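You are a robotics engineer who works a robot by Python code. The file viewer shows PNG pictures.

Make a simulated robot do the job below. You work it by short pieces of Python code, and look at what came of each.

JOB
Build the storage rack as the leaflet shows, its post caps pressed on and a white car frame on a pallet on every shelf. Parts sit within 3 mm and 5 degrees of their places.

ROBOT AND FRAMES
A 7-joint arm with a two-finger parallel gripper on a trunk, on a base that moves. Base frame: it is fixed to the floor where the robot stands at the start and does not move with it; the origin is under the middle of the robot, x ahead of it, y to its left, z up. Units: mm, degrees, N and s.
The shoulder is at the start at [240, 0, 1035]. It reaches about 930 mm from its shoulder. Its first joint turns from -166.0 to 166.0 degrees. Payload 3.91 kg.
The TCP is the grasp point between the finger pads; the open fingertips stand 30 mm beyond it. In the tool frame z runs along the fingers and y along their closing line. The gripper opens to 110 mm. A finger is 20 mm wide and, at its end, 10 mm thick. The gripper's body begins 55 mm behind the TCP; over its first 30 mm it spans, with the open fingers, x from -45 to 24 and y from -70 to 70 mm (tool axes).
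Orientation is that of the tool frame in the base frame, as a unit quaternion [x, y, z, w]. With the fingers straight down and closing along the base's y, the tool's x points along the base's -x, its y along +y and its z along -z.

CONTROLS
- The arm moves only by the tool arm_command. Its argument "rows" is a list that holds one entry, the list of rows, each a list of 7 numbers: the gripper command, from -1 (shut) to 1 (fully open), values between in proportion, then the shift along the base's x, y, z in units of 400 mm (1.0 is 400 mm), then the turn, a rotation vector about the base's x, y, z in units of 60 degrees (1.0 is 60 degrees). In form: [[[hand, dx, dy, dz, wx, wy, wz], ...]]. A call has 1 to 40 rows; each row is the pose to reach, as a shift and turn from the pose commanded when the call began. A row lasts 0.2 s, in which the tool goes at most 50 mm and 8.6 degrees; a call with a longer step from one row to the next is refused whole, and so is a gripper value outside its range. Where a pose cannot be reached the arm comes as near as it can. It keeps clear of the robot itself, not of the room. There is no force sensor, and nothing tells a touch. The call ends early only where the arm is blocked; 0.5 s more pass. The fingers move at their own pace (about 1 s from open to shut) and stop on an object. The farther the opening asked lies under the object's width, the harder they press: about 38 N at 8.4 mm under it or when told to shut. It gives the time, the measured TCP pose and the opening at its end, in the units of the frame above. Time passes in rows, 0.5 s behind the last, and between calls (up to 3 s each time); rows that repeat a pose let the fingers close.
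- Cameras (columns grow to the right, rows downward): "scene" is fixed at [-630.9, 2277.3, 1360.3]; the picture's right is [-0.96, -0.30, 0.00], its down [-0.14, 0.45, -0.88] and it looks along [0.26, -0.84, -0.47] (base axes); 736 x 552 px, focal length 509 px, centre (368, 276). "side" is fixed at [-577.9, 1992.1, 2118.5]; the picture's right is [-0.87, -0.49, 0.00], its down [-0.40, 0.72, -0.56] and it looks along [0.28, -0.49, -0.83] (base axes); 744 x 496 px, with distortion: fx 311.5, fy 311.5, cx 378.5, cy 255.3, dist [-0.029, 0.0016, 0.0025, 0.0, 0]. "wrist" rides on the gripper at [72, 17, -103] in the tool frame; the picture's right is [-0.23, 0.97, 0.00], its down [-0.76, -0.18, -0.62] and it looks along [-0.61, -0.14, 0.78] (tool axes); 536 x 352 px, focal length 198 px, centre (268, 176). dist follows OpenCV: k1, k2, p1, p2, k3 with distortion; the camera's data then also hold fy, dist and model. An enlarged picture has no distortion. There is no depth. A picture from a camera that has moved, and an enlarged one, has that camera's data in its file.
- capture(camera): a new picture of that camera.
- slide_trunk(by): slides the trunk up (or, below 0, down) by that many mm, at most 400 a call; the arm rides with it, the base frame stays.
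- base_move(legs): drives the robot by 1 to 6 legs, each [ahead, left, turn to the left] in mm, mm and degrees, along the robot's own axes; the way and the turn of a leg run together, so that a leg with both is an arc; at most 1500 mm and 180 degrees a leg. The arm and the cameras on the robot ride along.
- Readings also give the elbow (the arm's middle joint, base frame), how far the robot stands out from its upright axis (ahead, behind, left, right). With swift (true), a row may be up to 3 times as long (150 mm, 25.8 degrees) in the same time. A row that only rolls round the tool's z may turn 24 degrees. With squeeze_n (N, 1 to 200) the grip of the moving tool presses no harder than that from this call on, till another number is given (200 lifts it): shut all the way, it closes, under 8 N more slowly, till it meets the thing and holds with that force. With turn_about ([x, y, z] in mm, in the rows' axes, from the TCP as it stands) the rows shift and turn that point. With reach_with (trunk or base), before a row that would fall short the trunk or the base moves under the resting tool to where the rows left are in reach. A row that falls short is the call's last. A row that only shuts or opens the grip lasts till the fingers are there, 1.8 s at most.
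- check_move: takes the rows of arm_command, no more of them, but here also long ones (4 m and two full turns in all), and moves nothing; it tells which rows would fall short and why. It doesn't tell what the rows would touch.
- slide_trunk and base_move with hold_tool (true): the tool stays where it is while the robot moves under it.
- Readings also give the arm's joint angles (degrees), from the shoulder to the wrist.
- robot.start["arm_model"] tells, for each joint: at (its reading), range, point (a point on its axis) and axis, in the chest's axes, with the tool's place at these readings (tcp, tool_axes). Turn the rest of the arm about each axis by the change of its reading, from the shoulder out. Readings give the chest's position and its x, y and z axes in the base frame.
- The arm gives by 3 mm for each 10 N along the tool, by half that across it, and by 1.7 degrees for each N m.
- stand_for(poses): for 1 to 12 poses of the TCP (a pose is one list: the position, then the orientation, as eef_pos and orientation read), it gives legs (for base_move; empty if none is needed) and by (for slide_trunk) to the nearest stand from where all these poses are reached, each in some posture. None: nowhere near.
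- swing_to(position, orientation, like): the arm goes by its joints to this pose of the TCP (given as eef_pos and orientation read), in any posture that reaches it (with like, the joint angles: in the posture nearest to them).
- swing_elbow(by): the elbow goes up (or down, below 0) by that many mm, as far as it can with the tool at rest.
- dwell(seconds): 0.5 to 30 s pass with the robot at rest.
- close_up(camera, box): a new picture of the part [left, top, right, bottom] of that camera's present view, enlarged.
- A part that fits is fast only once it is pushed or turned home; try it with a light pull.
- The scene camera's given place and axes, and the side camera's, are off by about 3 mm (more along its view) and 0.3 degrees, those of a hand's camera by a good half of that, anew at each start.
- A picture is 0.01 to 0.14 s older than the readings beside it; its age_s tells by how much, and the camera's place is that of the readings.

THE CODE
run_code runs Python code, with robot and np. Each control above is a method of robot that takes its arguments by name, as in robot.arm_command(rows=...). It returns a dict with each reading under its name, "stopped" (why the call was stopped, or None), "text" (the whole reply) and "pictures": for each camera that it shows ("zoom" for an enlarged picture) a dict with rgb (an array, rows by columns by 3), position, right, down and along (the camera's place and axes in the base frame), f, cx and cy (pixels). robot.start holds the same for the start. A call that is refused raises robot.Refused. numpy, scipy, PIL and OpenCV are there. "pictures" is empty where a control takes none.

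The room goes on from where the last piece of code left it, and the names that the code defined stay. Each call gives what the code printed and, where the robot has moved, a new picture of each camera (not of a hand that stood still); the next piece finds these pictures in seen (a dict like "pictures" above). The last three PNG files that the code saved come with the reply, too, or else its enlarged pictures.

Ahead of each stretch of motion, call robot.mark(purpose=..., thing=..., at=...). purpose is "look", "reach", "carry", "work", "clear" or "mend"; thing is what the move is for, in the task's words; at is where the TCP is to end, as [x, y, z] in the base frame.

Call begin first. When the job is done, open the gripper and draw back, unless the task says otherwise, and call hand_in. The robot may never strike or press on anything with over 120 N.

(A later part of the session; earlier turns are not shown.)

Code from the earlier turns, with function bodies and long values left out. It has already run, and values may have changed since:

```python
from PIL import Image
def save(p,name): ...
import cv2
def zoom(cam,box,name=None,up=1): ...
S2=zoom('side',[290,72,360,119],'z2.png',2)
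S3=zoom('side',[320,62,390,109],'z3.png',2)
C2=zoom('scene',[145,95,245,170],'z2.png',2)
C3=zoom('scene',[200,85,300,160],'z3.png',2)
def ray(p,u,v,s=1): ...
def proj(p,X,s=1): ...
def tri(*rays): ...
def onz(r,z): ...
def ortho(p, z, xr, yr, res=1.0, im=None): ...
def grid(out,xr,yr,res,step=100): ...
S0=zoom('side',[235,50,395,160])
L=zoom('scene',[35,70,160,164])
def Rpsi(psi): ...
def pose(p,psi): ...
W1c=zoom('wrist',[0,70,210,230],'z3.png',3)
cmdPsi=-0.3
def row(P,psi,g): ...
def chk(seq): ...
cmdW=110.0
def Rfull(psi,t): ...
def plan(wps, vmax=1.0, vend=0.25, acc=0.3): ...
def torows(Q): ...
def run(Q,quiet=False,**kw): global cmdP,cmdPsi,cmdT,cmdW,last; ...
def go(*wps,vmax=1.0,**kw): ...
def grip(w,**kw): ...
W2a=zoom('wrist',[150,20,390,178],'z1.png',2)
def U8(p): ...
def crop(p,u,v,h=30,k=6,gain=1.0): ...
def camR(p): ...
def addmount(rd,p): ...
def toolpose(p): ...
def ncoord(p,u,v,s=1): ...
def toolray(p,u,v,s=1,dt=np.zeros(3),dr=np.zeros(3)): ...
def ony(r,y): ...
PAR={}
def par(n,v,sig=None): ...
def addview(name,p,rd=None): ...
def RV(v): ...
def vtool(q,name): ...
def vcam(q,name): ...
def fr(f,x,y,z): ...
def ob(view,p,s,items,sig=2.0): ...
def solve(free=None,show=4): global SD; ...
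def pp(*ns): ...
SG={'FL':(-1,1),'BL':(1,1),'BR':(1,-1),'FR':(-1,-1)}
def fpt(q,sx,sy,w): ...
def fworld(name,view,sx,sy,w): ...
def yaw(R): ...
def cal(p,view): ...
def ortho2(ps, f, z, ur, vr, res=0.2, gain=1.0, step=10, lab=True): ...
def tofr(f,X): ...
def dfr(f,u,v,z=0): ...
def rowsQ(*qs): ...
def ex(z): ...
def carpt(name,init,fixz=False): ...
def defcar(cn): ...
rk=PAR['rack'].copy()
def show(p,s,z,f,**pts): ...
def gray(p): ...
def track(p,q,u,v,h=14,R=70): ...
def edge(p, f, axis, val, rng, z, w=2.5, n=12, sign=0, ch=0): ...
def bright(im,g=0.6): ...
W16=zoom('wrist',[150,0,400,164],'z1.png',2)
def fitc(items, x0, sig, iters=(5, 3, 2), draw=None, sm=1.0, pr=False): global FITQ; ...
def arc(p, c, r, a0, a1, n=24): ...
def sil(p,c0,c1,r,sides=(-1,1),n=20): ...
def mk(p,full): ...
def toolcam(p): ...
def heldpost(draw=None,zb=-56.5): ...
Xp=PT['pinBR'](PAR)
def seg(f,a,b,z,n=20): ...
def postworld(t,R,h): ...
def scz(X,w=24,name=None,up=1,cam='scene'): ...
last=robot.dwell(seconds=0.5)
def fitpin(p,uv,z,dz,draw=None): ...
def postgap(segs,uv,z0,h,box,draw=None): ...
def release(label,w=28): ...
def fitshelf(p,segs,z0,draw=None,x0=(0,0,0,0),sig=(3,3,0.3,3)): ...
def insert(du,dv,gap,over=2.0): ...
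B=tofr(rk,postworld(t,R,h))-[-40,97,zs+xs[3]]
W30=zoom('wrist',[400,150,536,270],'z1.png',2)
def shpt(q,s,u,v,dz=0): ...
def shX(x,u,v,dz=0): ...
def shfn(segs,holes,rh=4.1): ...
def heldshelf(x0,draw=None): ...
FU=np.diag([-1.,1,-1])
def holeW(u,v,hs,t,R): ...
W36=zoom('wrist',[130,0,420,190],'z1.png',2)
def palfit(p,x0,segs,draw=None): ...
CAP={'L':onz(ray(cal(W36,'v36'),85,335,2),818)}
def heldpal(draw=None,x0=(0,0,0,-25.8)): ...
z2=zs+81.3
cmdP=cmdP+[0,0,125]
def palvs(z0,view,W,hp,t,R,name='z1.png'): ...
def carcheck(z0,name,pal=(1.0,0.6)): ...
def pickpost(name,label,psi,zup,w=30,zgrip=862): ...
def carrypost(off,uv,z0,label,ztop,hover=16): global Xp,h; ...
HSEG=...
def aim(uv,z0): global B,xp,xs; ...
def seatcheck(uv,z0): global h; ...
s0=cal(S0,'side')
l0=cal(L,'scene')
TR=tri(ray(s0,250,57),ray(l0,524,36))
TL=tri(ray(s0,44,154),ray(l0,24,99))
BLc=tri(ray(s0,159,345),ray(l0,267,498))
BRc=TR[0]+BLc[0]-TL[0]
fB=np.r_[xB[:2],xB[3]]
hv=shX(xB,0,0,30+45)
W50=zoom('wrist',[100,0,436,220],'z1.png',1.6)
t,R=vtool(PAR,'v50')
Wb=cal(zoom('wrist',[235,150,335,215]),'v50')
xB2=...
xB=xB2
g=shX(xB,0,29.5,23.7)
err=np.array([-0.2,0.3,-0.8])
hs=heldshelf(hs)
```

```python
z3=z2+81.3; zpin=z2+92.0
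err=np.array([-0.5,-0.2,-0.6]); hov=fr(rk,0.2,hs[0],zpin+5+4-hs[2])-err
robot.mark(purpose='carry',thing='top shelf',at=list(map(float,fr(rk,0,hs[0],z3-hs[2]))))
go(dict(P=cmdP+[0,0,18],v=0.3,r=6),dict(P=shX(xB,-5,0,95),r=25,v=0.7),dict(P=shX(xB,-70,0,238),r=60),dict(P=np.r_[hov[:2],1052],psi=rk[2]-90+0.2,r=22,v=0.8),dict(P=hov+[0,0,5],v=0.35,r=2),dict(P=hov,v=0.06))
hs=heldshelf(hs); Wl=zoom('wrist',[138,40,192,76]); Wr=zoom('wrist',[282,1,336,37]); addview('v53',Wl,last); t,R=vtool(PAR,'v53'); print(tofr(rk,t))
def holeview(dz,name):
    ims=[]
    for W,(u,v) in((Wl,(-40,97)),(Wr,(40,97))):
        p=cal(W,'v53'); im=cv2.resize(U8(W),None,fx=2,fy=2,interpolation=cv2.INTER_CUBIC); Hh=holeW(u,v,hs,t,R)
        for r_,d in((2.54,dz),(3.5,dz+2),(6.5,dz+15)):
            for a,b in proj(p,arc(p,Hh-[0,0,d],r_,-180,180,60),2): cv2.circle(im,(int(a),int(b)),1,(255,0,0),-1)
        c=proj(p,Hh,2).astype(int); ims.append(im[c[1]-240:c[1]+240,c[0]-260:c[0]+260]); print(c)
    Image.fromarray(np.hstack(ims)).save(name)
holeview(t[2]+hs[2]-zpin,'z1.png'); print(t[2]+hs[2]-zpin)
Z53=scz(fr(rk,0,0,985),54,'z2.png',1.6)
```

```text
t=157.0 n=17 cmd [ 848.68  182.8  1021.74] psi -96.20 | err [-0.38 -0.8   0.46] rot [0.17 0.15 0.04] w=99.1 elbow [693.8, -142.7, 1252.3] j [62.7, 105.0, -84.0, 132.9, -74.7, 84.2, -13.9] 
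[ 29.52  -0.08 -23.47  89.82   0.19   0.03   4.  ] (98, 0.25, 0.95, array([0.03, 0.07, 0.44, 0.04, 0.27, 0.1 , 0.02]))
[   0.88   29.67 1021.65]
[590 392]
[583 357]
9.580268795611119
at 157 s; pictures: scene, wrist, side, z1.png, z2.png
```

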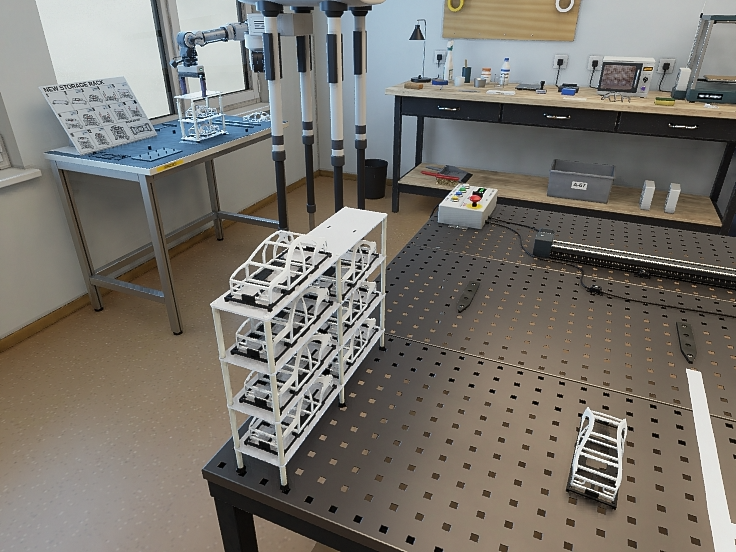

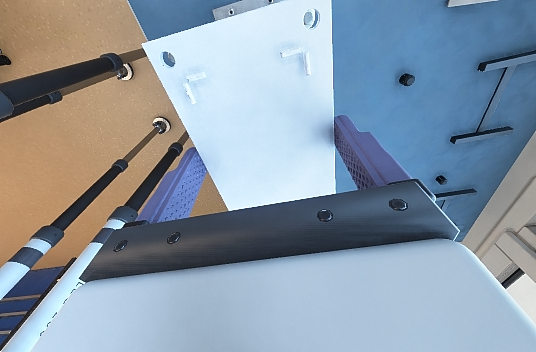

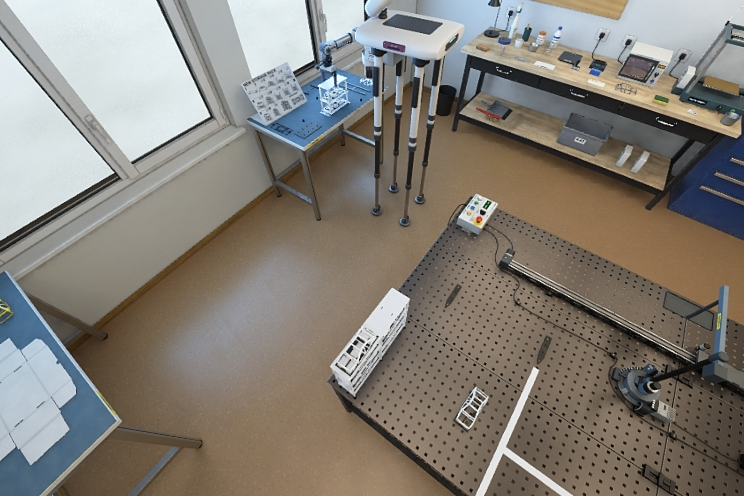

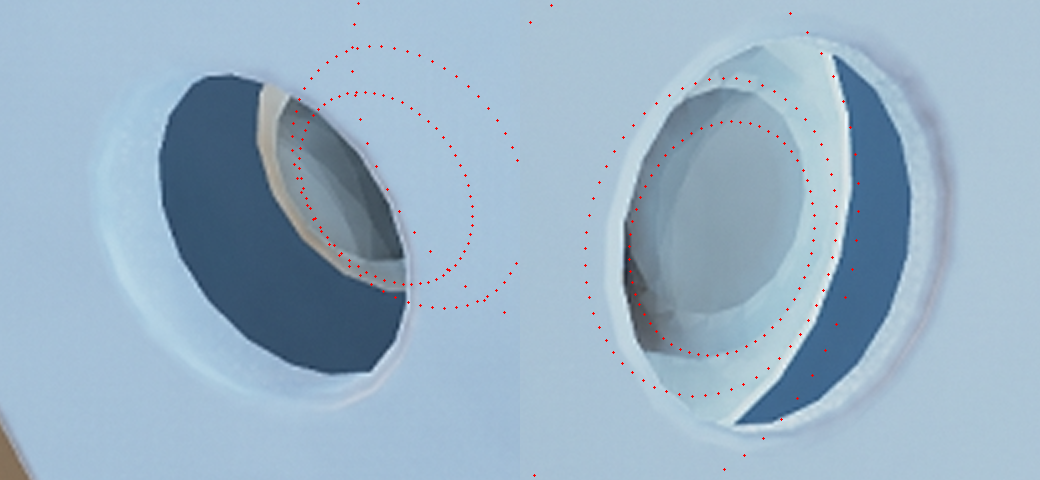

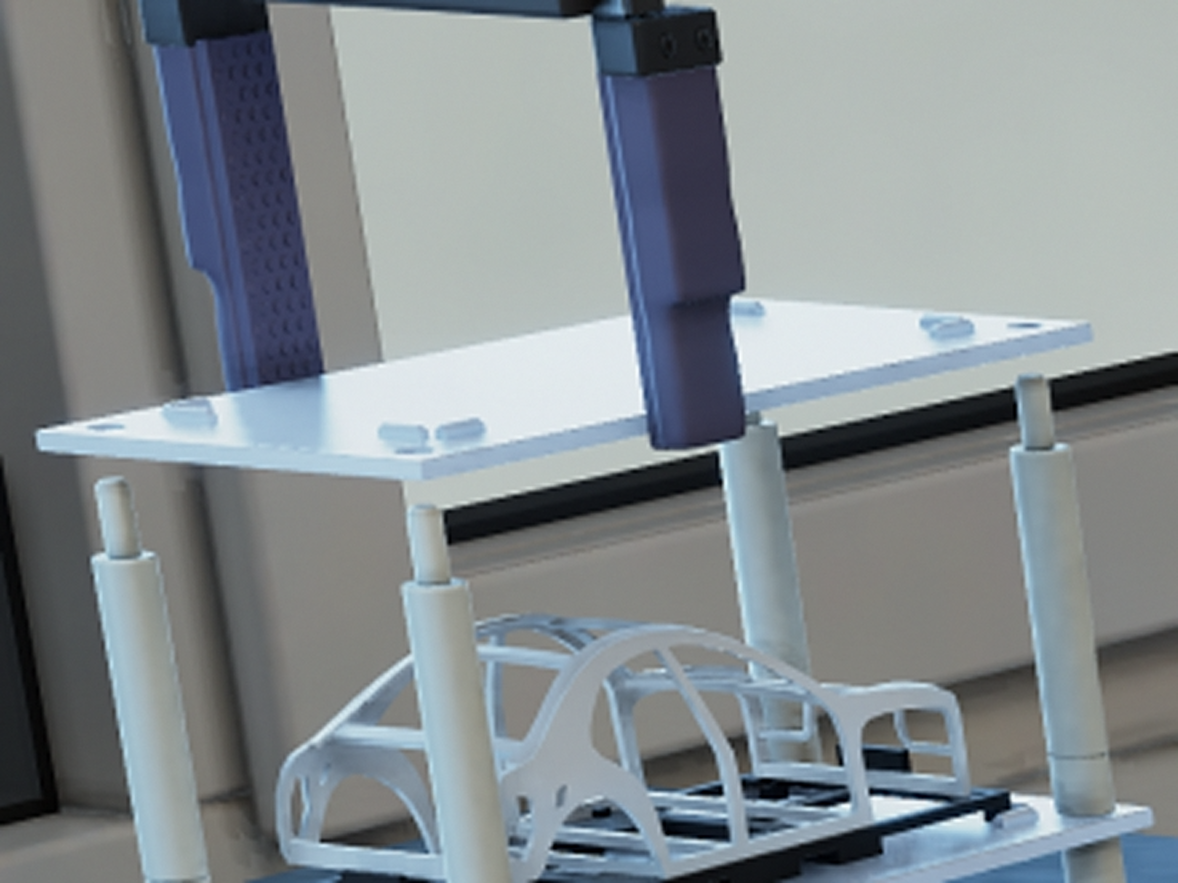

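```python
Zd=scz(fr(rk,0,0,960),44,cam='side')
def postlat(p,c,z0,z1,sides=(-1,1)):
    d=c-p['position']; n=np.array([d[1],-d[0],0]); n/=np.linalg.norm(n)   # to the picture's right
    x=fitc([(p,lambda x:sil(p,np.r_[c[:2],z0]+n*x[0],np.r_[c[:2],z1]+n*x[1],6.53,sides,n=25))],[0,0],[5,5],iters=(8,5,3),sm=1.5)
    return x,FITQ[2],tofr([0,0,rk[2]],n)[:2]
for k,(a,b) in SG.items():
    Hh=holeW(40*a,97*b,hs,t,R); print(k,tofr(rk,Hh),postlat(Z53,Hh,z2+35,z2+74))
for n_,(u,v),hp_ in[('BL',(40,97),(106,427)),('FL',(-40,97),(411,450)),('FR',(-40,-97),(1023,326))]: print(n_,np.array(hp_)-proj(Z53,holeW(u,v,hs,t,R),1.6))
Image.fromarray(cv2.resize(U8(Zd),None,fx=1.5,fy=1.5,interpolation=cv2.INTER_CUBIC)).save('z1.png')
```

```text
FL [-39.29  97.16 998.87] (array([0.38, 0.61]), 0.79, array([-0.74, -0.67]))
BL [ 40.71  97.27 998.53] (array([0.14, 0.23]), 0.96, array([-0.73, -0.69]))
BR [ 40.99 -96.72 997.33] (array([0.93, 0.92]), 0.78, array([-0.76, -0.65]))
FR [-39.01 -96.84 997.67] (array([0.57, 0.68]), 0.88, array([-0.78, -0.63]))
BL [ 3.54 -0.72]
FL [-0.39 -1.83]
FR [ 1.65 -2.77]
at 157 s; pictures: z1.png
```

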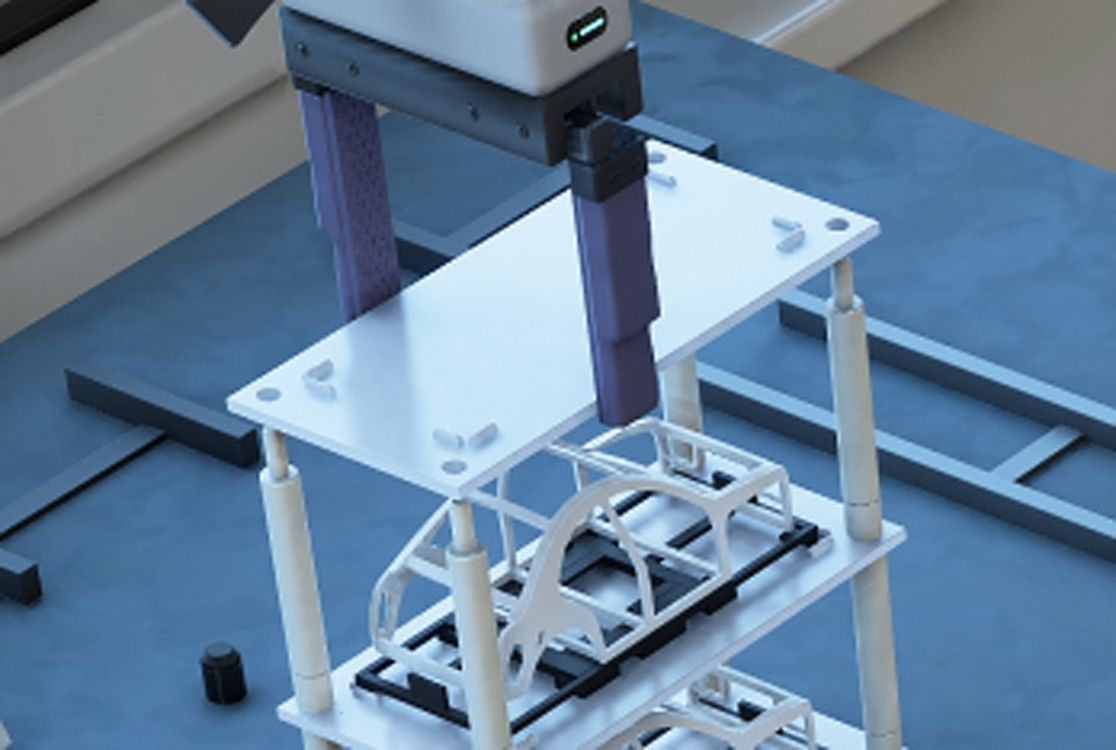

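```python
P0=cmdP+dfr(rk,-0.85,0.8)
go(dict(P=P0+[0,0,-2],psi=cmdPsi-0.1,v=0.08,r=1),dict(P=P0+[0,0,-12.5],v=0.07))
Z54=scz(fr(rk,0,0,985),54,'z2.png',1.3)
```

```text
t=158.1 n=4 cmd [ 847.92  183.69 1009.24] psi -96.30 | err [-0.02 -0.39  1.26] rot [0.09 0.24 0.14] w=99.1 elbow [699.4, -142.2, 1250.3] j [62.3, 104.3, -85.8, 133.3, -76.5, 83.2, -13.3]
at 158 s; pictures: scene, wrist, side, z2.png
```

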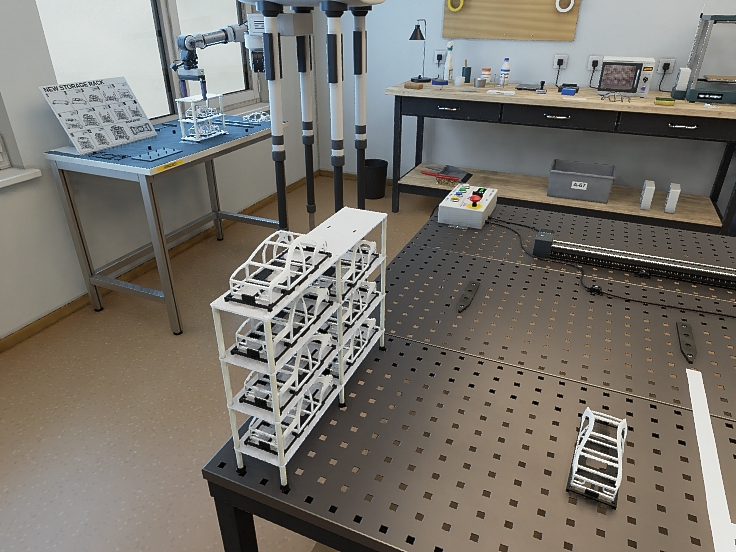

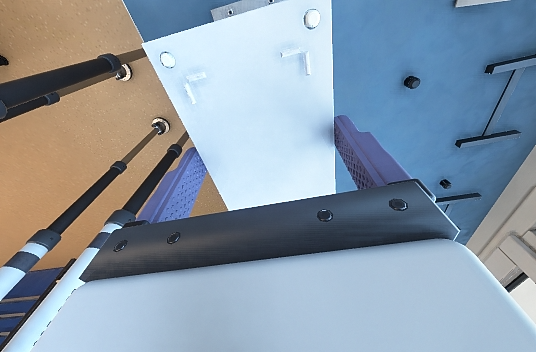

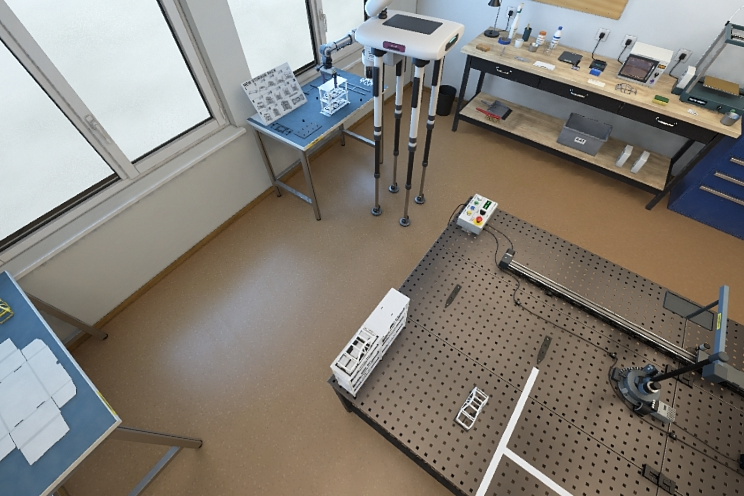

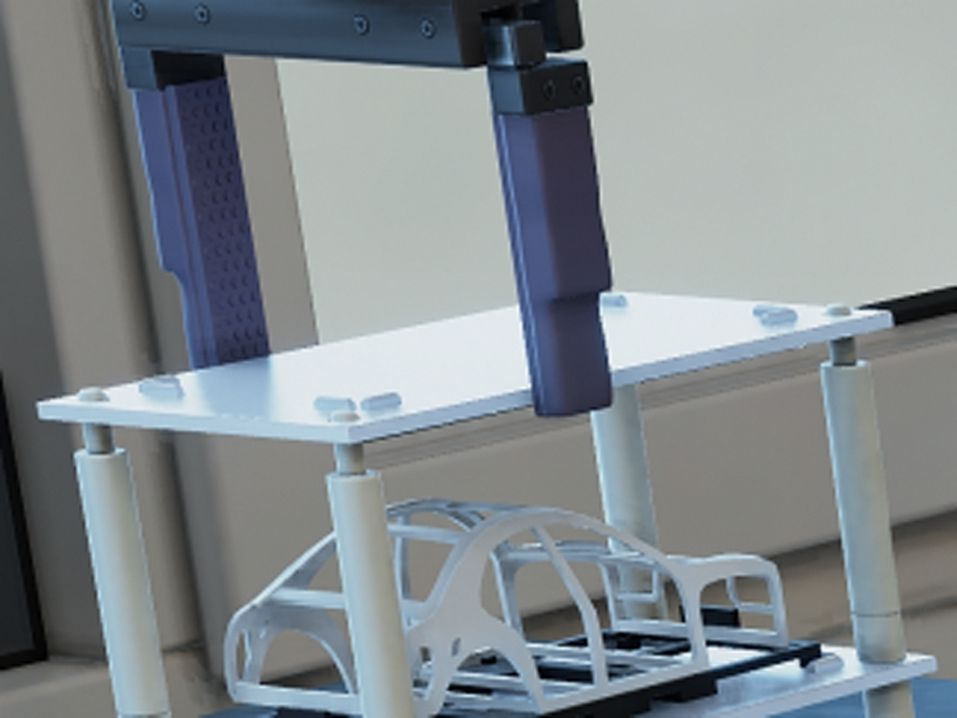

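```python
go(dict(P=cmdP+[0,0,-10.5],v=0.1))
release('top shelf',110)
s2=cal(S2,'side'); s3=cal(S3,'side'); w1c=cal(W1c,'v1'); w30=cal(W30,'v30')
CAP['M'],e1=tri(ray(s2,583,537,2),ray(w1c,1366,770,3),ray(w30,968,153,2))
CAP['R'],e2=tri(ray(s2,752,215,2),ray(cal(C2,'scene'),626,371,2),ray(w30,983,681,2))
CAP['N'],e3=tri(ray(s3,870,785,2),ray(cal(C3,'scene'),686,643,2),ray(w1c,522,118,3))
print(CAP,e1,e2,e3, tri(ray(cal(W36,'v36'),85,335,2),ray(cal(W16,'v16'),910,456,2),ray(cal(W2a,'v2'),1050,549,2)))
def capgo(k,label,psi,via,zg=835.5):
    X=CAP[k]; tgt=np.r_[X[:2],zg]; err=np.array([-0.3,-0.5,-0.6])
    robot.mark(purpose='reach',thing=label,at=list(map(float,tgt)))
    go(*via,dict(P=tgt-err+[0,0,8],psi=psi,w=32,v=0.55,r=3),dict(P=tgt-err,v=0.1))
X=CAP['M']
capgo('M','first post cap',rk[2]-90,[dict(P=cmdP+[0,0,48],r=15,v=0.7),dict(P=np.r_[X[:2]+[-25,6],1040],w=50,r=45),dict(P=np.r_[X[:2],930],w=32,psi=rk[2]-90,r=30)])
Wc=zoom('wrist',[235,115,295,165],'z1.png',1.5); addview('v55',Wc,last); t,R=vtool(PAR,'v55')
Z55=scz(fr(rk,0,0,930),72,'z2.png',1.4)
```

```text
t=159.1 n=3 cmd [847.92 183.69 998.74] psi -96.30 | err [0.78 1.41 2.46] rot [-0.17 -0.15  0.06] w=99.1 elbow [695.6, -145.1, 1243.9] j [62.0, 103.9, -87.2, 133.7, -78.1, 82.4, -12.8] 
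t=160.0 n=1 cmd [847.92 183.69 998.74] psi -96.30 | err [-1.32 -0.39  0.36] rot [-0.09 -0.08  0.06] w=109.9 elbow [701.3, -143.2, 1247.6] j [62.0, 103.7, -87.6, 133.8, -78.5, 82.2, -12.7] 
{'L': array([947.4 , 424.19, 818.  ]), 'M': array([1038.94,  123.07,  820.29]), 'R': array([1131.61, -119.81,  814.27]), 'N': array([722.21, -26.65, 815.33])} [0.92, 1.06, 1.6] [0.85, 1.12, 1.75] [0.94, 0.41, 0.56] (array([947.89, 423.76, 817.16]), [0.43, 0.52, 0.15])
t=162.9 n=13 cmd [1039.24  123.57  836.1 ] psi -96.40 | err [-0.84 -0.37  0.  ] rot [ 0.24 -0.09  0.08] w=32.2 elbow [767.9, -96.7, 1138.7] j [48.3, 88.3, -105.5, 92.9, -92.5, 74.5, -38.8]
at 163 s; pictures: scene, wrist, side, z1.png, z2.png
```

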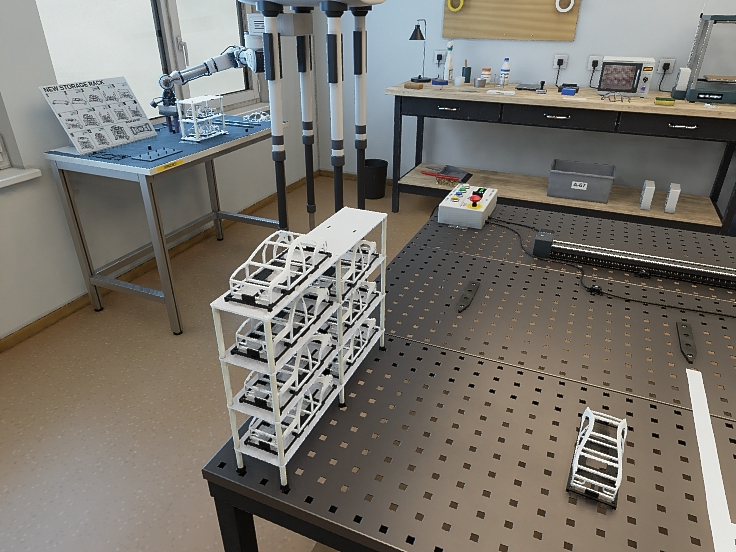

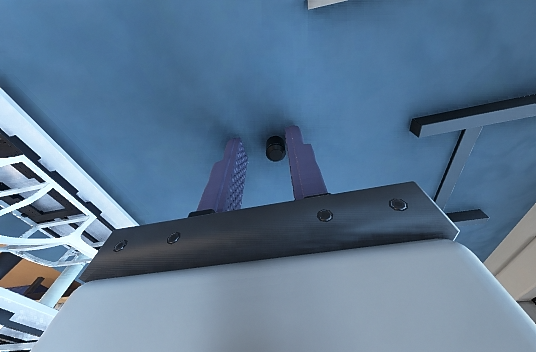

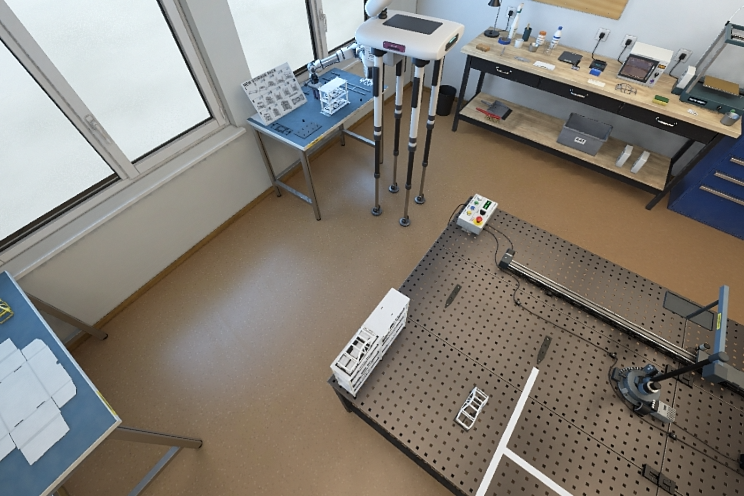

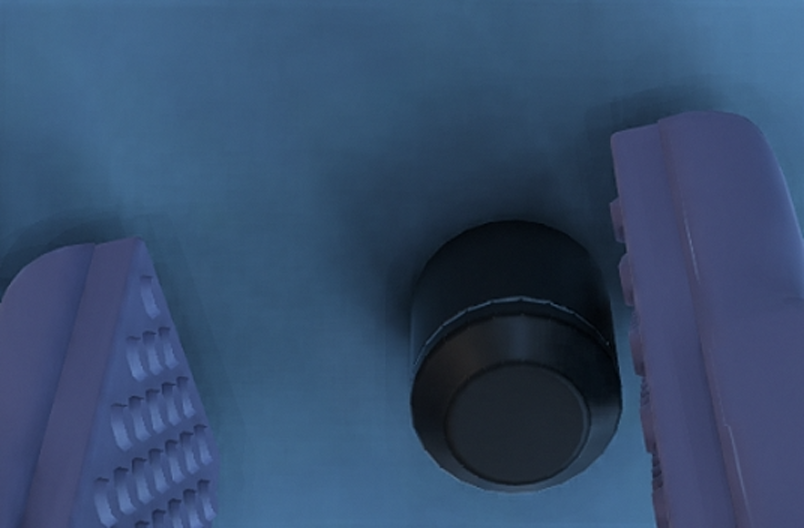

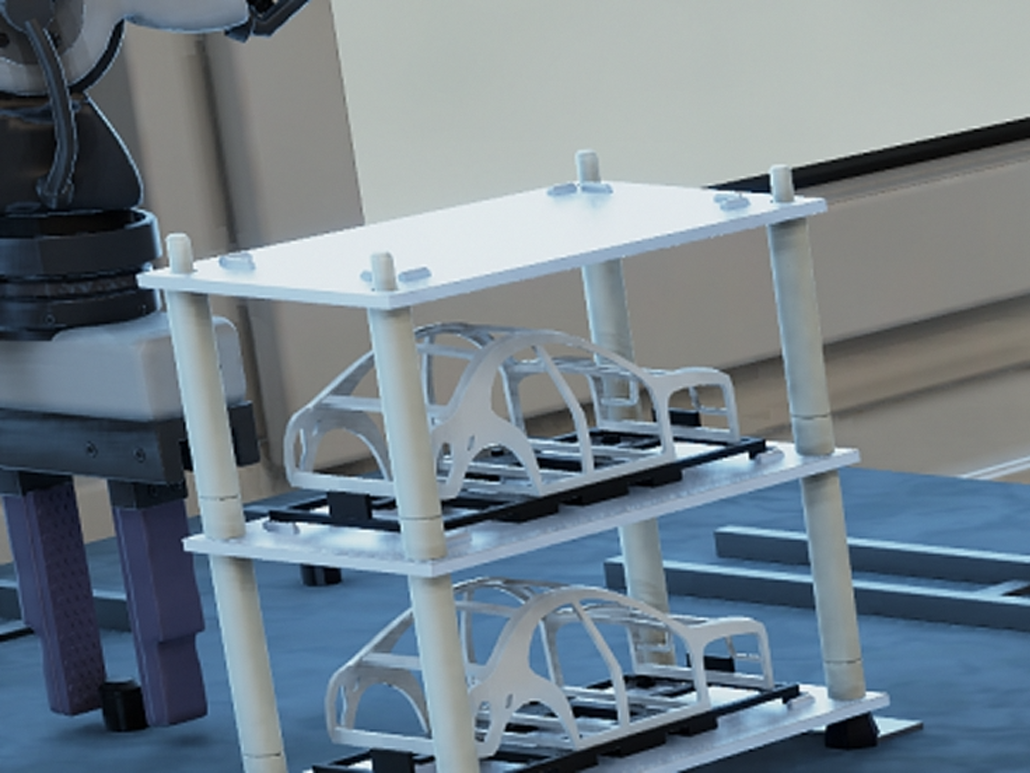

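```python
pc_=cal(Wc,'v55'); zt=800.2
X0=onz(ray(pc_,517,424,1.5),817)
def fn(x):
    c=lambda z:np.array([x[0],x[1],z]); return [arc(pc_,c(zt),x[2],-60,60),arc(pc_,c(zt+x[3]),x[4],-180,180,30),arc(pc_,c(zt+x[5]),x[2],-70,70),arc(pc_,c(zt+x[6]),x[2],95,265)]
xc=fitc([(pc_,fn)],[X0[0],X0[1],7.0,16.8,4.5,11.5,13.5],[3,3,1,2,1,2,2],iters=(10,6,3,2),draw='z1.png',pr=True); print(tofr(rk,np.r_[xc[:2],zt])-tofr(rk,t))
print(onz(ray(s2,583,537,2),817),onz(ray(w30,968,153,2),817),onz(ray(w1c,1366,770,3),817))
```

```text
[1045.48  116.58    7.52   16.52    4.92   12.1    13.51] (96, 0.31, 0.88, array([0.03, 0.09, 0.07, 0.16, 0.03, 0.12, 0.27]))
[  6.89  -5.53 -35.97]
[1041.74  119.83  817.  ] [1045.69  117.59  817.  ] [1040.4  120.7  817. ]
at 163 s; pictures: z1.png
```

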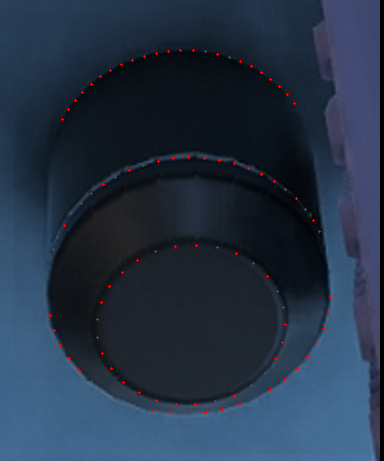

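```python
def capfn(p,held):
    def fn(x):
        c=lambda z:np.array([x[0],x[1],x[2]+z]); a=45 if held else 60
        L=[arc(p,c(0),7.52,-a,a),arc(p,c(16.5),4.92,-180,180,30),arc(p,c(12.1),7.52,-a,a)]
        return L+([arc(p,c(13.5),7.52,150,210,8)] if held else [arc(p,c(13.5),7.52,95,265)])
    return fn
def heldcap(zb,draw=None):
    p=toolcam(zoom('wrist',[235,115,295,165]))
    return fitc([(p,capfn(p,True))],[0,0,zb],[3,0.5,0.15],iters=(10,6,3,2),draw=draw,pr=True)
def capcarry(xc,t,uv,label,via,hover=22):
    global hc,Xp
    d=np.r_[xc[:2]-t[:2],zt+34.8-t[2]]; P0=cmdP+d
    run(rowsQ((cmdP+d*0.6,cmdW),(P0,cmdW),(P0,0)),squeeze_n=38); assert 12.5<last['gripper_width']<15.6
    addview('tmp',zoom('wrist',[235,115,295,165]),last); zb=(zt-vtool(PAR,'tmp')[0][2]-34.8)/2
    hc=heldcap(zb)
    Xp=fr(rk,uv[0],uv[1],zpin); err=np.array([-0.3,-0.3,-0.5]); hov=Xp+dfr(rk,-hc[1],hc[0],hover-hc[2])-err
    robot.mark(purpose='carry',thing=label,at=[float(Xp[0]),float(Xp[1]),float(z3-hc[2])])
    go(*via,dict(P=np.r_[hov[:2],1070],psi=rk[2]-90,r=18),dict(P=hov+[0,0,5],v=0.4,r=2),dict(P=hov,v=0.06))
    hc=heldcap(hc[2],'z1.png')
capcarry(xc,t,(40,97),'first post cap',[dict(P=np.r_[xc[:2],900],r=40),dict(P=[985,165,1060],r=50)])
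Wp=zoom('wrist',[240,100,290,150],'z3.png',1.5); W=zoom('wrist',[150,85,340,210]); addview('tmp',W,last); t,R=vtool(PAR,'tmp')
xs=fitshelf(cal(W,'tmp'),HSEG[(40,97)][0],z3,draw='z2.png',sig=(3,3,0.3,1.5))
```

```text
t=164.3 n=3 cmd [1045.47  117.31  834.93] psi -96.40 | err [-2.07  0.19 -0.53] rot [ 0.24 -0.09  0.08] w=13.9 elbow [768.5, -97.5, 1136.2] j [48.1, 88.1, -105.5, 91.4, -92.3, 74.4, -40.2] 
[  0.36  -0.1  -34.53] (77, 0.28, 0.81, array([0.07, 0.04, 0.13]))
t=167.0 n=12 cmd [ 895.68  245.76 1045.63] psi -96.40 | err [-1.58 -0.76 -2.03] rot [ 0.16 -0.01  0.16] w=13.8 elbow [751.8, -87.6, 1265.6] j [49.3, 107.4, -84.3, 121.8, -72.2, 85.4, -11.3] 
[  0.35  -0.12 -34.5 ] (74, 0.3, 0.89, array([0.08, 0.04, 0.15]))
[-1.21  0.01  0.01 -2.42] (59, 0.21, 0.88, array([0.3 , 0.13, 0.16, 0.26]))
at 167 s; pictures: scene, wrist, side, z1.png, z3.png, z2.png
```

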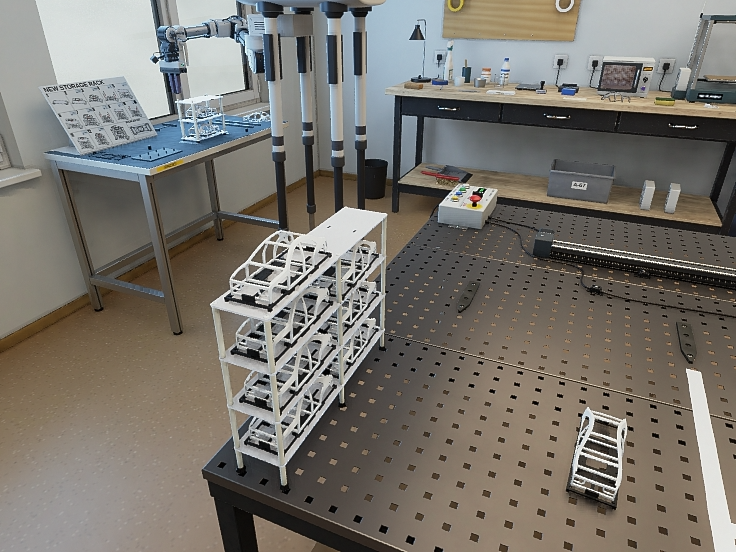

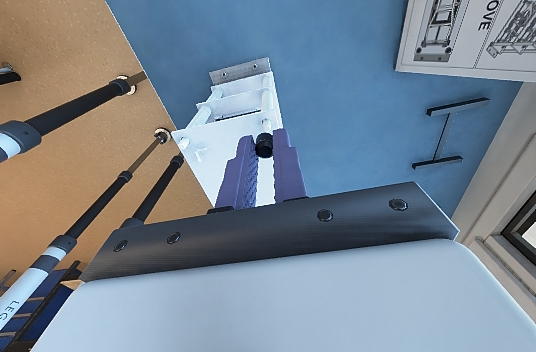

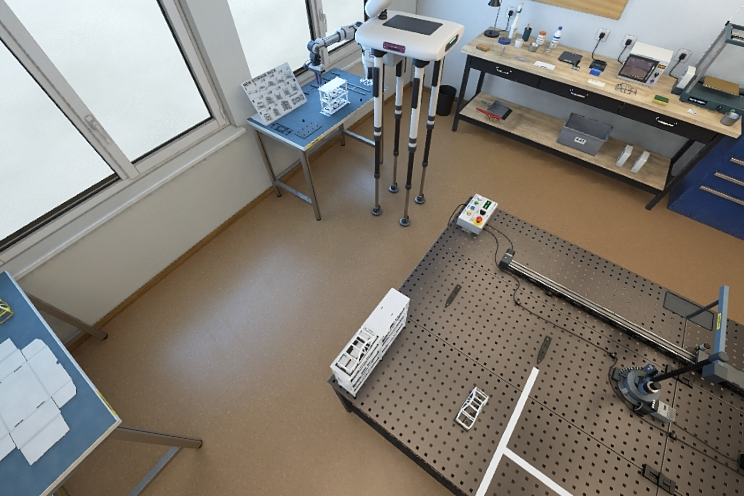

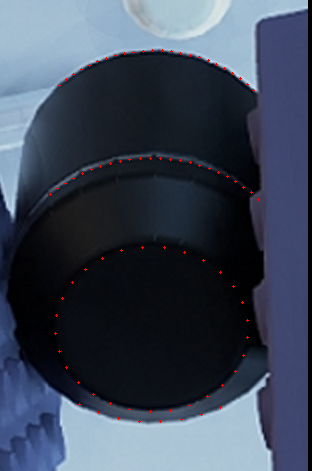

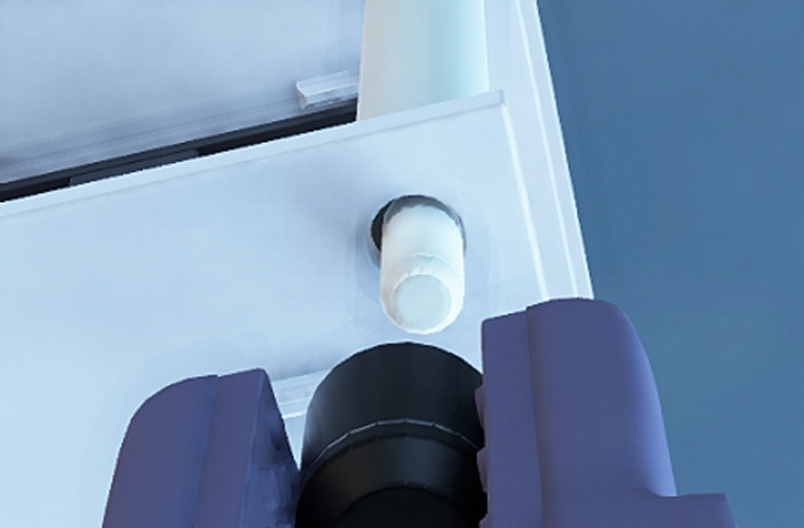

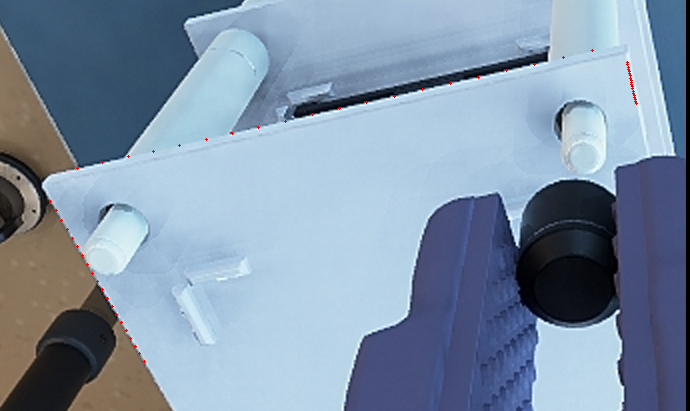

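```python
def capaim(uv,guess=None):
    global t,R,Cb,dcap,gap
    Wp=zoom('wrist',[245,108,285,138]); addview('tmp',Wp,last); t,R=vtool(PAR,'tmp'); p=cal(Wp,'tmp')
    Cb=t+R@FU@hc[:3]; Z=scz(Cb+[0,0,-8],20); Xp=fr(rk,uv[0],uv[1],zpin)
    # scene: pin top and cap bottom
    d=Xp-Z['position']; n=np.array([d[1],-d[0],0]); n/=np.linalg.norm(n)
    a=fitc([(Z,lambda x:sil(Z,Xp+n*x[0]+[0,0,x[1]-8],Xp+n*x[0]+[0,0,x[1]-3],3.5,n=8)+[arc(Z,Xp+n*x[0]+[0,0,x[1]],2.54,130,230,8)])],[0,0],[4,4],iters=(9,5,3),sm=1.2,draw='za.png'); qa=FITQ[:3]
    b=fitc([(Z,lambda x:[arc(Z,Cb+n*x[0]+[0,0,x[1]],7.52,-35,35,14)])],[0,0],[0.01,4],iters=(9,5,3),sm=1.2,draw='zb.png'); qb=FITQ[:3]
    gap=Cb[2]+b[1]-(zpin+a[1]); zp_=Cb[2]-gap
    x=fitc([(p,lambda x:[arc(p,fr(rk,uv[0]+x[0],uv[1]+x[1],zp_),2.54,-180,180,24)]+sil(p,fr(rk,uv[0]+x[0],uv[1]+x[1],zp_-8),fr(rk,uv[0]+x[0],uv[1]+x[1],zp_-3),3.5,n=10))],guess if guess is not None else [0,0],[3,3],iters=(14,8,5,3),sm=1.5,draw='zc.png')
    dcap=np.array(uv)+x-tofr(rk,Cb)[:2]; print('scene',a,qa,b,qb,'gap',round(gap,2),'pin',x,FITQ[:3],'pin-cap',dcap)
    ims=[np.array(Image.open(f)) for f in('za.png','zb.png','zc.png')]+[U8(Z)[100:450,220:520]]; H=max(i.shape[0] for i in ims)
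    Image.fromarray(np.hstack([np.pad(i,((0,H-i.shape[0]),(0,4),(0,0))) for i in ims])).save('z1.png')
    import os
    for f in('za.png','zb.png','zc.png'): os.remove(f)
    return Z
g0=tofr(rk,onz(ray(cal(Wp,'tmp'),421,299,1.5),zpin-1))[:2]-[40,97]; print(g0)
Z60=capaim((40,97),g0)
```

```text
[-0.04  0.28]
scene [-0.42 -0.21] (24, 0.26, 0.88) [-0.    1.51] (14, 0.19, 1.0) gap 21.58 pin [-0.12 -0.47] (41, 0.44, 0.71) pin-cap [1.23 0.22]
at 167 s; pictures: z1.png
```

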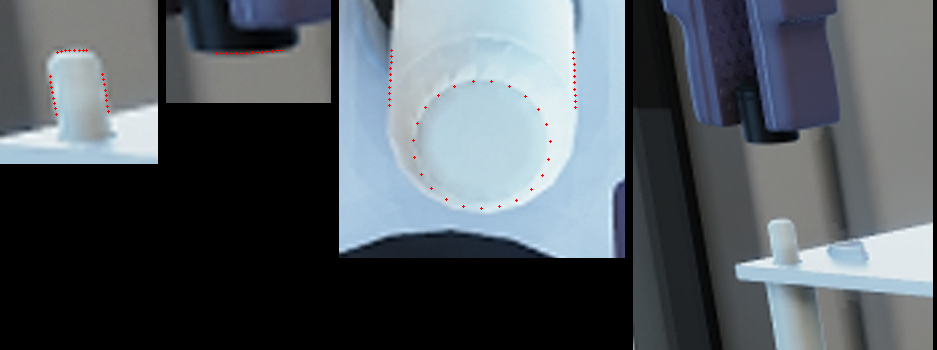

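```python
P0=cmdP+dfr(rk,1.2,0.5); seat=P0+[0,0,-(gap-0.2+10.7)]
go(dict(P=P0+[0,0,-14],v=0.25,r=2),dict(P=seat,v=0.09))
Zc=[scz(Xp+[0,0,-5],20)]
def strip(Zs,name='z1.png',k=1.6): Image.fromarray(cv2.resize(np.hstack([bright(U8(Z)[170:390,270:470],0.75) for Z in Zs]),None,fx=k,fy=k,interpolation=cv2.INTER_CUBIC)).save(name)
strip(Zc,k=2.5); hc2=heldcap(hc[2])
```

```text
t=168.6 n=6 cmd [ 896.93  246.12 1013.56] psi -96.40 | err [-2.03  0.58  0.14] rot [ 0.24 -0.09  0.08] w=13.8 elbow [758.4, -92.1, 1252.2] j [48.4, 105.5, -88.2, 122.6, -75.9, 83.0, -10.5] 
[  0.33  -0.09 -34.48] (76, 0.27, 0.84, array([0.08, 0.04, 0.14]))
at 169 s; pictures: scene, wrist, side, z1.png
```

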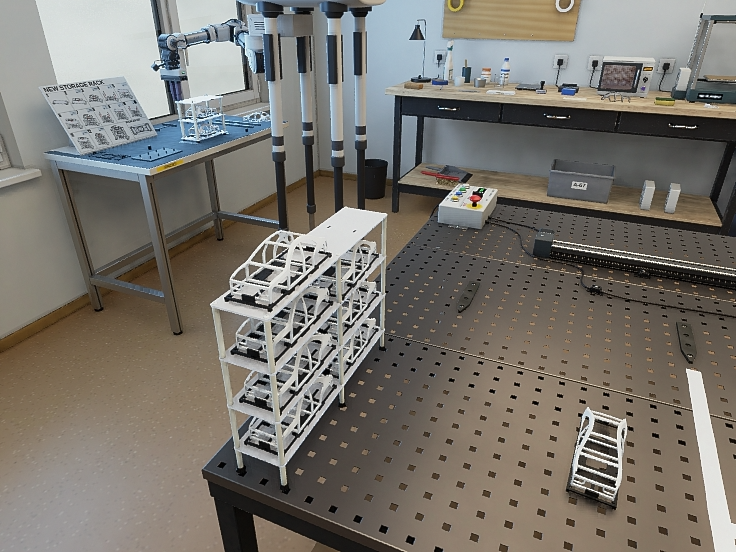

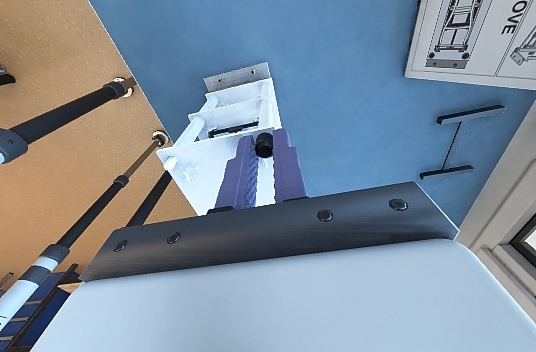

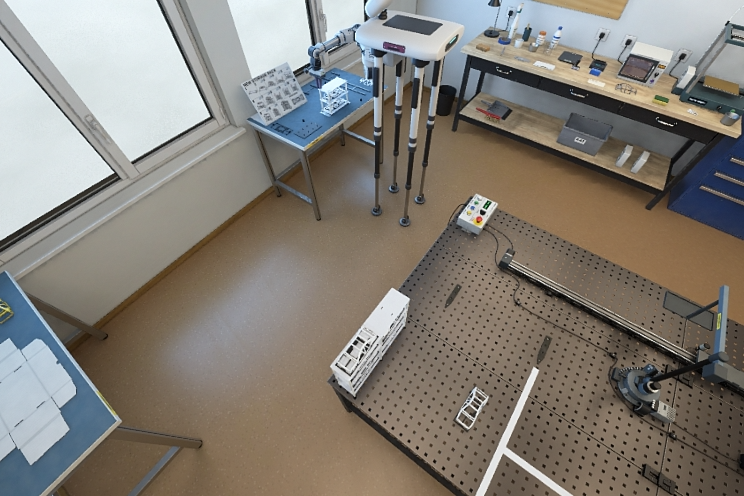

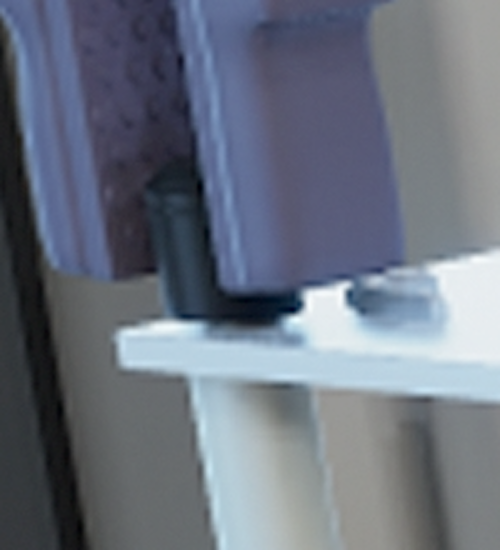

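```python
robot.mark(purpose='work',thing='first post cap',at=[float(Xp[0]),float(Xp[1]),float(z3-hc[2])])
seat=seat+[0,0,-1.7]
go(dict(P=seat+[0,0,-8],v=0.08))
Zc.append(scz(Xp+[0,0,-5],20)); hc2=heldcap(hc[2]); print(last['gripper_width'])
run(rowsQ((seat+[0,0,-4],0),(seat+[0,0,0],0),(seat+[0,0,2],0),(seat+[0,0,3],0),(seat+[0,0,3],0)))
Zc.append(scz(Xp+[0,0,-5],20)); hc2=heldcap(hc[2]); strip(Zc,k=2.2)
```

```text
t=169.3 n=3 cmd [ 896.93  246.12 1003.86] psi -96.40 | err [-1.63  0.38  8.74] rot [ 0.31 -0.18  0.08] w=13.8 elbow [760.5, -87.0, 1251.2] j [48.4, 105.4, -88.5, 122.6, -76.3, 82.8, -10.5] 
[  0.32  -0.1  -34.47] (76, 0.33, 0.83, array([0.08, 0.04, 0.15]))
13.8
t=170.5 n=5 cmd [ 896.93  246.12 1014.86] psi -96.40 | err [-1.23 -0.92 -2.16] rot [ 0.16 -0.01  0.16] w=13.8 elbow [759.8, -86.5, 1252.4] j [48.5, 105.6, -88.1, 122.6, -75.8, 83.0, -10.5] 
[  0.34  -0.09 -34.49] (75, 0.3, 0.83, array([0.08, 0.04, 0.14]))
at 171 s; pictures: scene, wrist, side, z1.png
```

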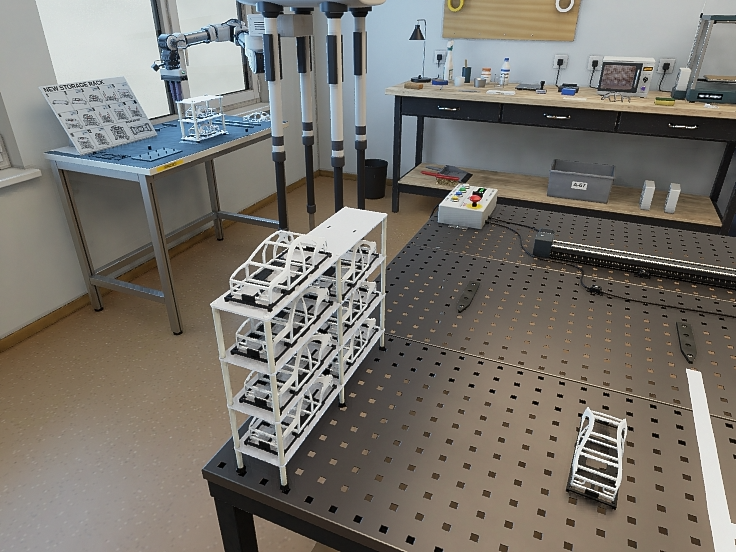

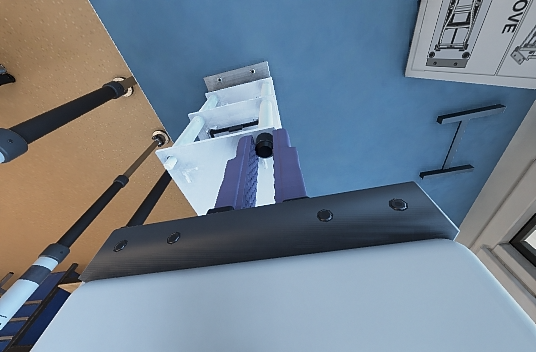

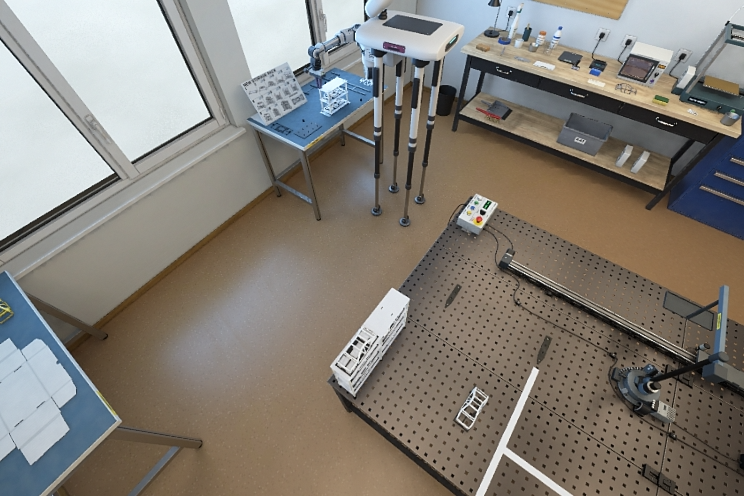

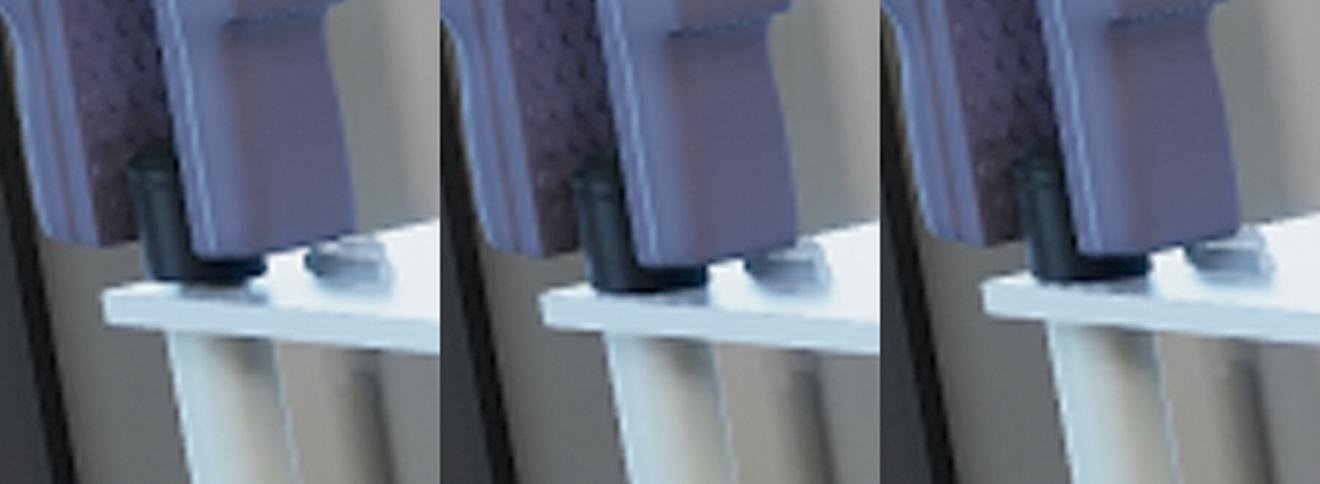

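```python
def capdone(label):
    robot.mark(purpose='clear',thing=label,at=[float(seat[0]),float(seat[1]),float(seat[2]+40)])
    run(rowsQ((seat+[0,0,0],0),(seat+[0,0,-1.2],0),(seat+[0,0,-1.2],0),(seat+[0,0,-1.2],32)))
def caphover(k,label,psi,via,zh=866):
    global xc,t,R
    X=CAP[k]; robot.mark(purpose='reach',thing=label,at=[float(X[0]),float(X[1]),835.0])
    go(*via,dict(P=np.r_[X[:2],zh+6],psi=psi,v=0.6,r=3),dict(P=np.r_[X[:2],zh],v=0.1))
    W=zoom('wrist',[225,95,305,155]); addview('tmp',W,last); t,R=vtool(PAR,'tmp'); p=cal(W,'tmp')
    g=gray(W); m=(cv2.GaussianBlur(U8(W)[...,2].astype(np.float32),(0,0),2)<0.5*np.median(U8(W)[...,2])).astype(np.uint8)
    n,lab,st,ce=cv2.connectedComponentsWithStats(m); c0=proj(p,np.r_[X[:2],808.5]); i=min([j for j in range(1,n) if st[j,4]>2000],key=lambda j:np.linalg.norm(ce[j]-c0))
    X0=onz(ray(p,*ce[i]),808); xc=fitc([(p,capfn(p,False))],[X0[0],X0[1],zt],[3,3,0.4],iters=(12,6,3,2),draw='z1.png',pr=True); print('cap - tcp',xc-t)
capdone('first post cap')
print([onz(r_,816.7) for r_ in(ray(s2,752,215,2),ray(cal(C2,'scene'),626,371,2),ray(w30,983,681,2))])
CAP['R']=np.array([1129.5,-117.5,816.7]); X=CAP['R']
caphover('R','second post cap',rk[2]-90,[dict(P=cmdP+[0,0,42],r=15,v=0.7),dict(P=[1010,70,1050],r=70),dict(P=np.r_[X[:2],935],r=35)])
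Z61=scz(fr(rk,0,0,930),72,'z2.png',1.3)
```

```text
t=171.8 n=4 cmd [ 896.93  246.12 1010.66] psi -96.40 | err [-1.33 -0.02 -0.76] rot [ 0.24 -0.09  0.08] w=31.9 elbow [759.6, -89.1, 1248.8] j [48.5, 105.4, -88.5, 122.8, -76.2, 82.7, -10.4] 
[array([1127.15, -115.37,  816.7 ]), array([1124.09, -111.38,  816.7 ]), array([1128.9 , -112.48,  816.7 ])]
t=175.3 n=15 cmd [1129.5 -117.5  866. ] psi -96.40 | err [ 2.2 -1.3 -0.7] rot [ 0.24 -0.09  0.08] w=31.9 elbow [771.3, -93.1, 1121.0] j [47.2, 86.2, -98.9, 48.7, -86.8, 80.7, -82.4] 
[1129.59 -117.36  799.84] (96, 0.37, 0.78, array([0.08, 0.19, 0.43]))
cap - tcp [ -1.16   0.83 -65.04]
at 175 s; pictures: scene, wrist, side, z1.png, z2.png
```

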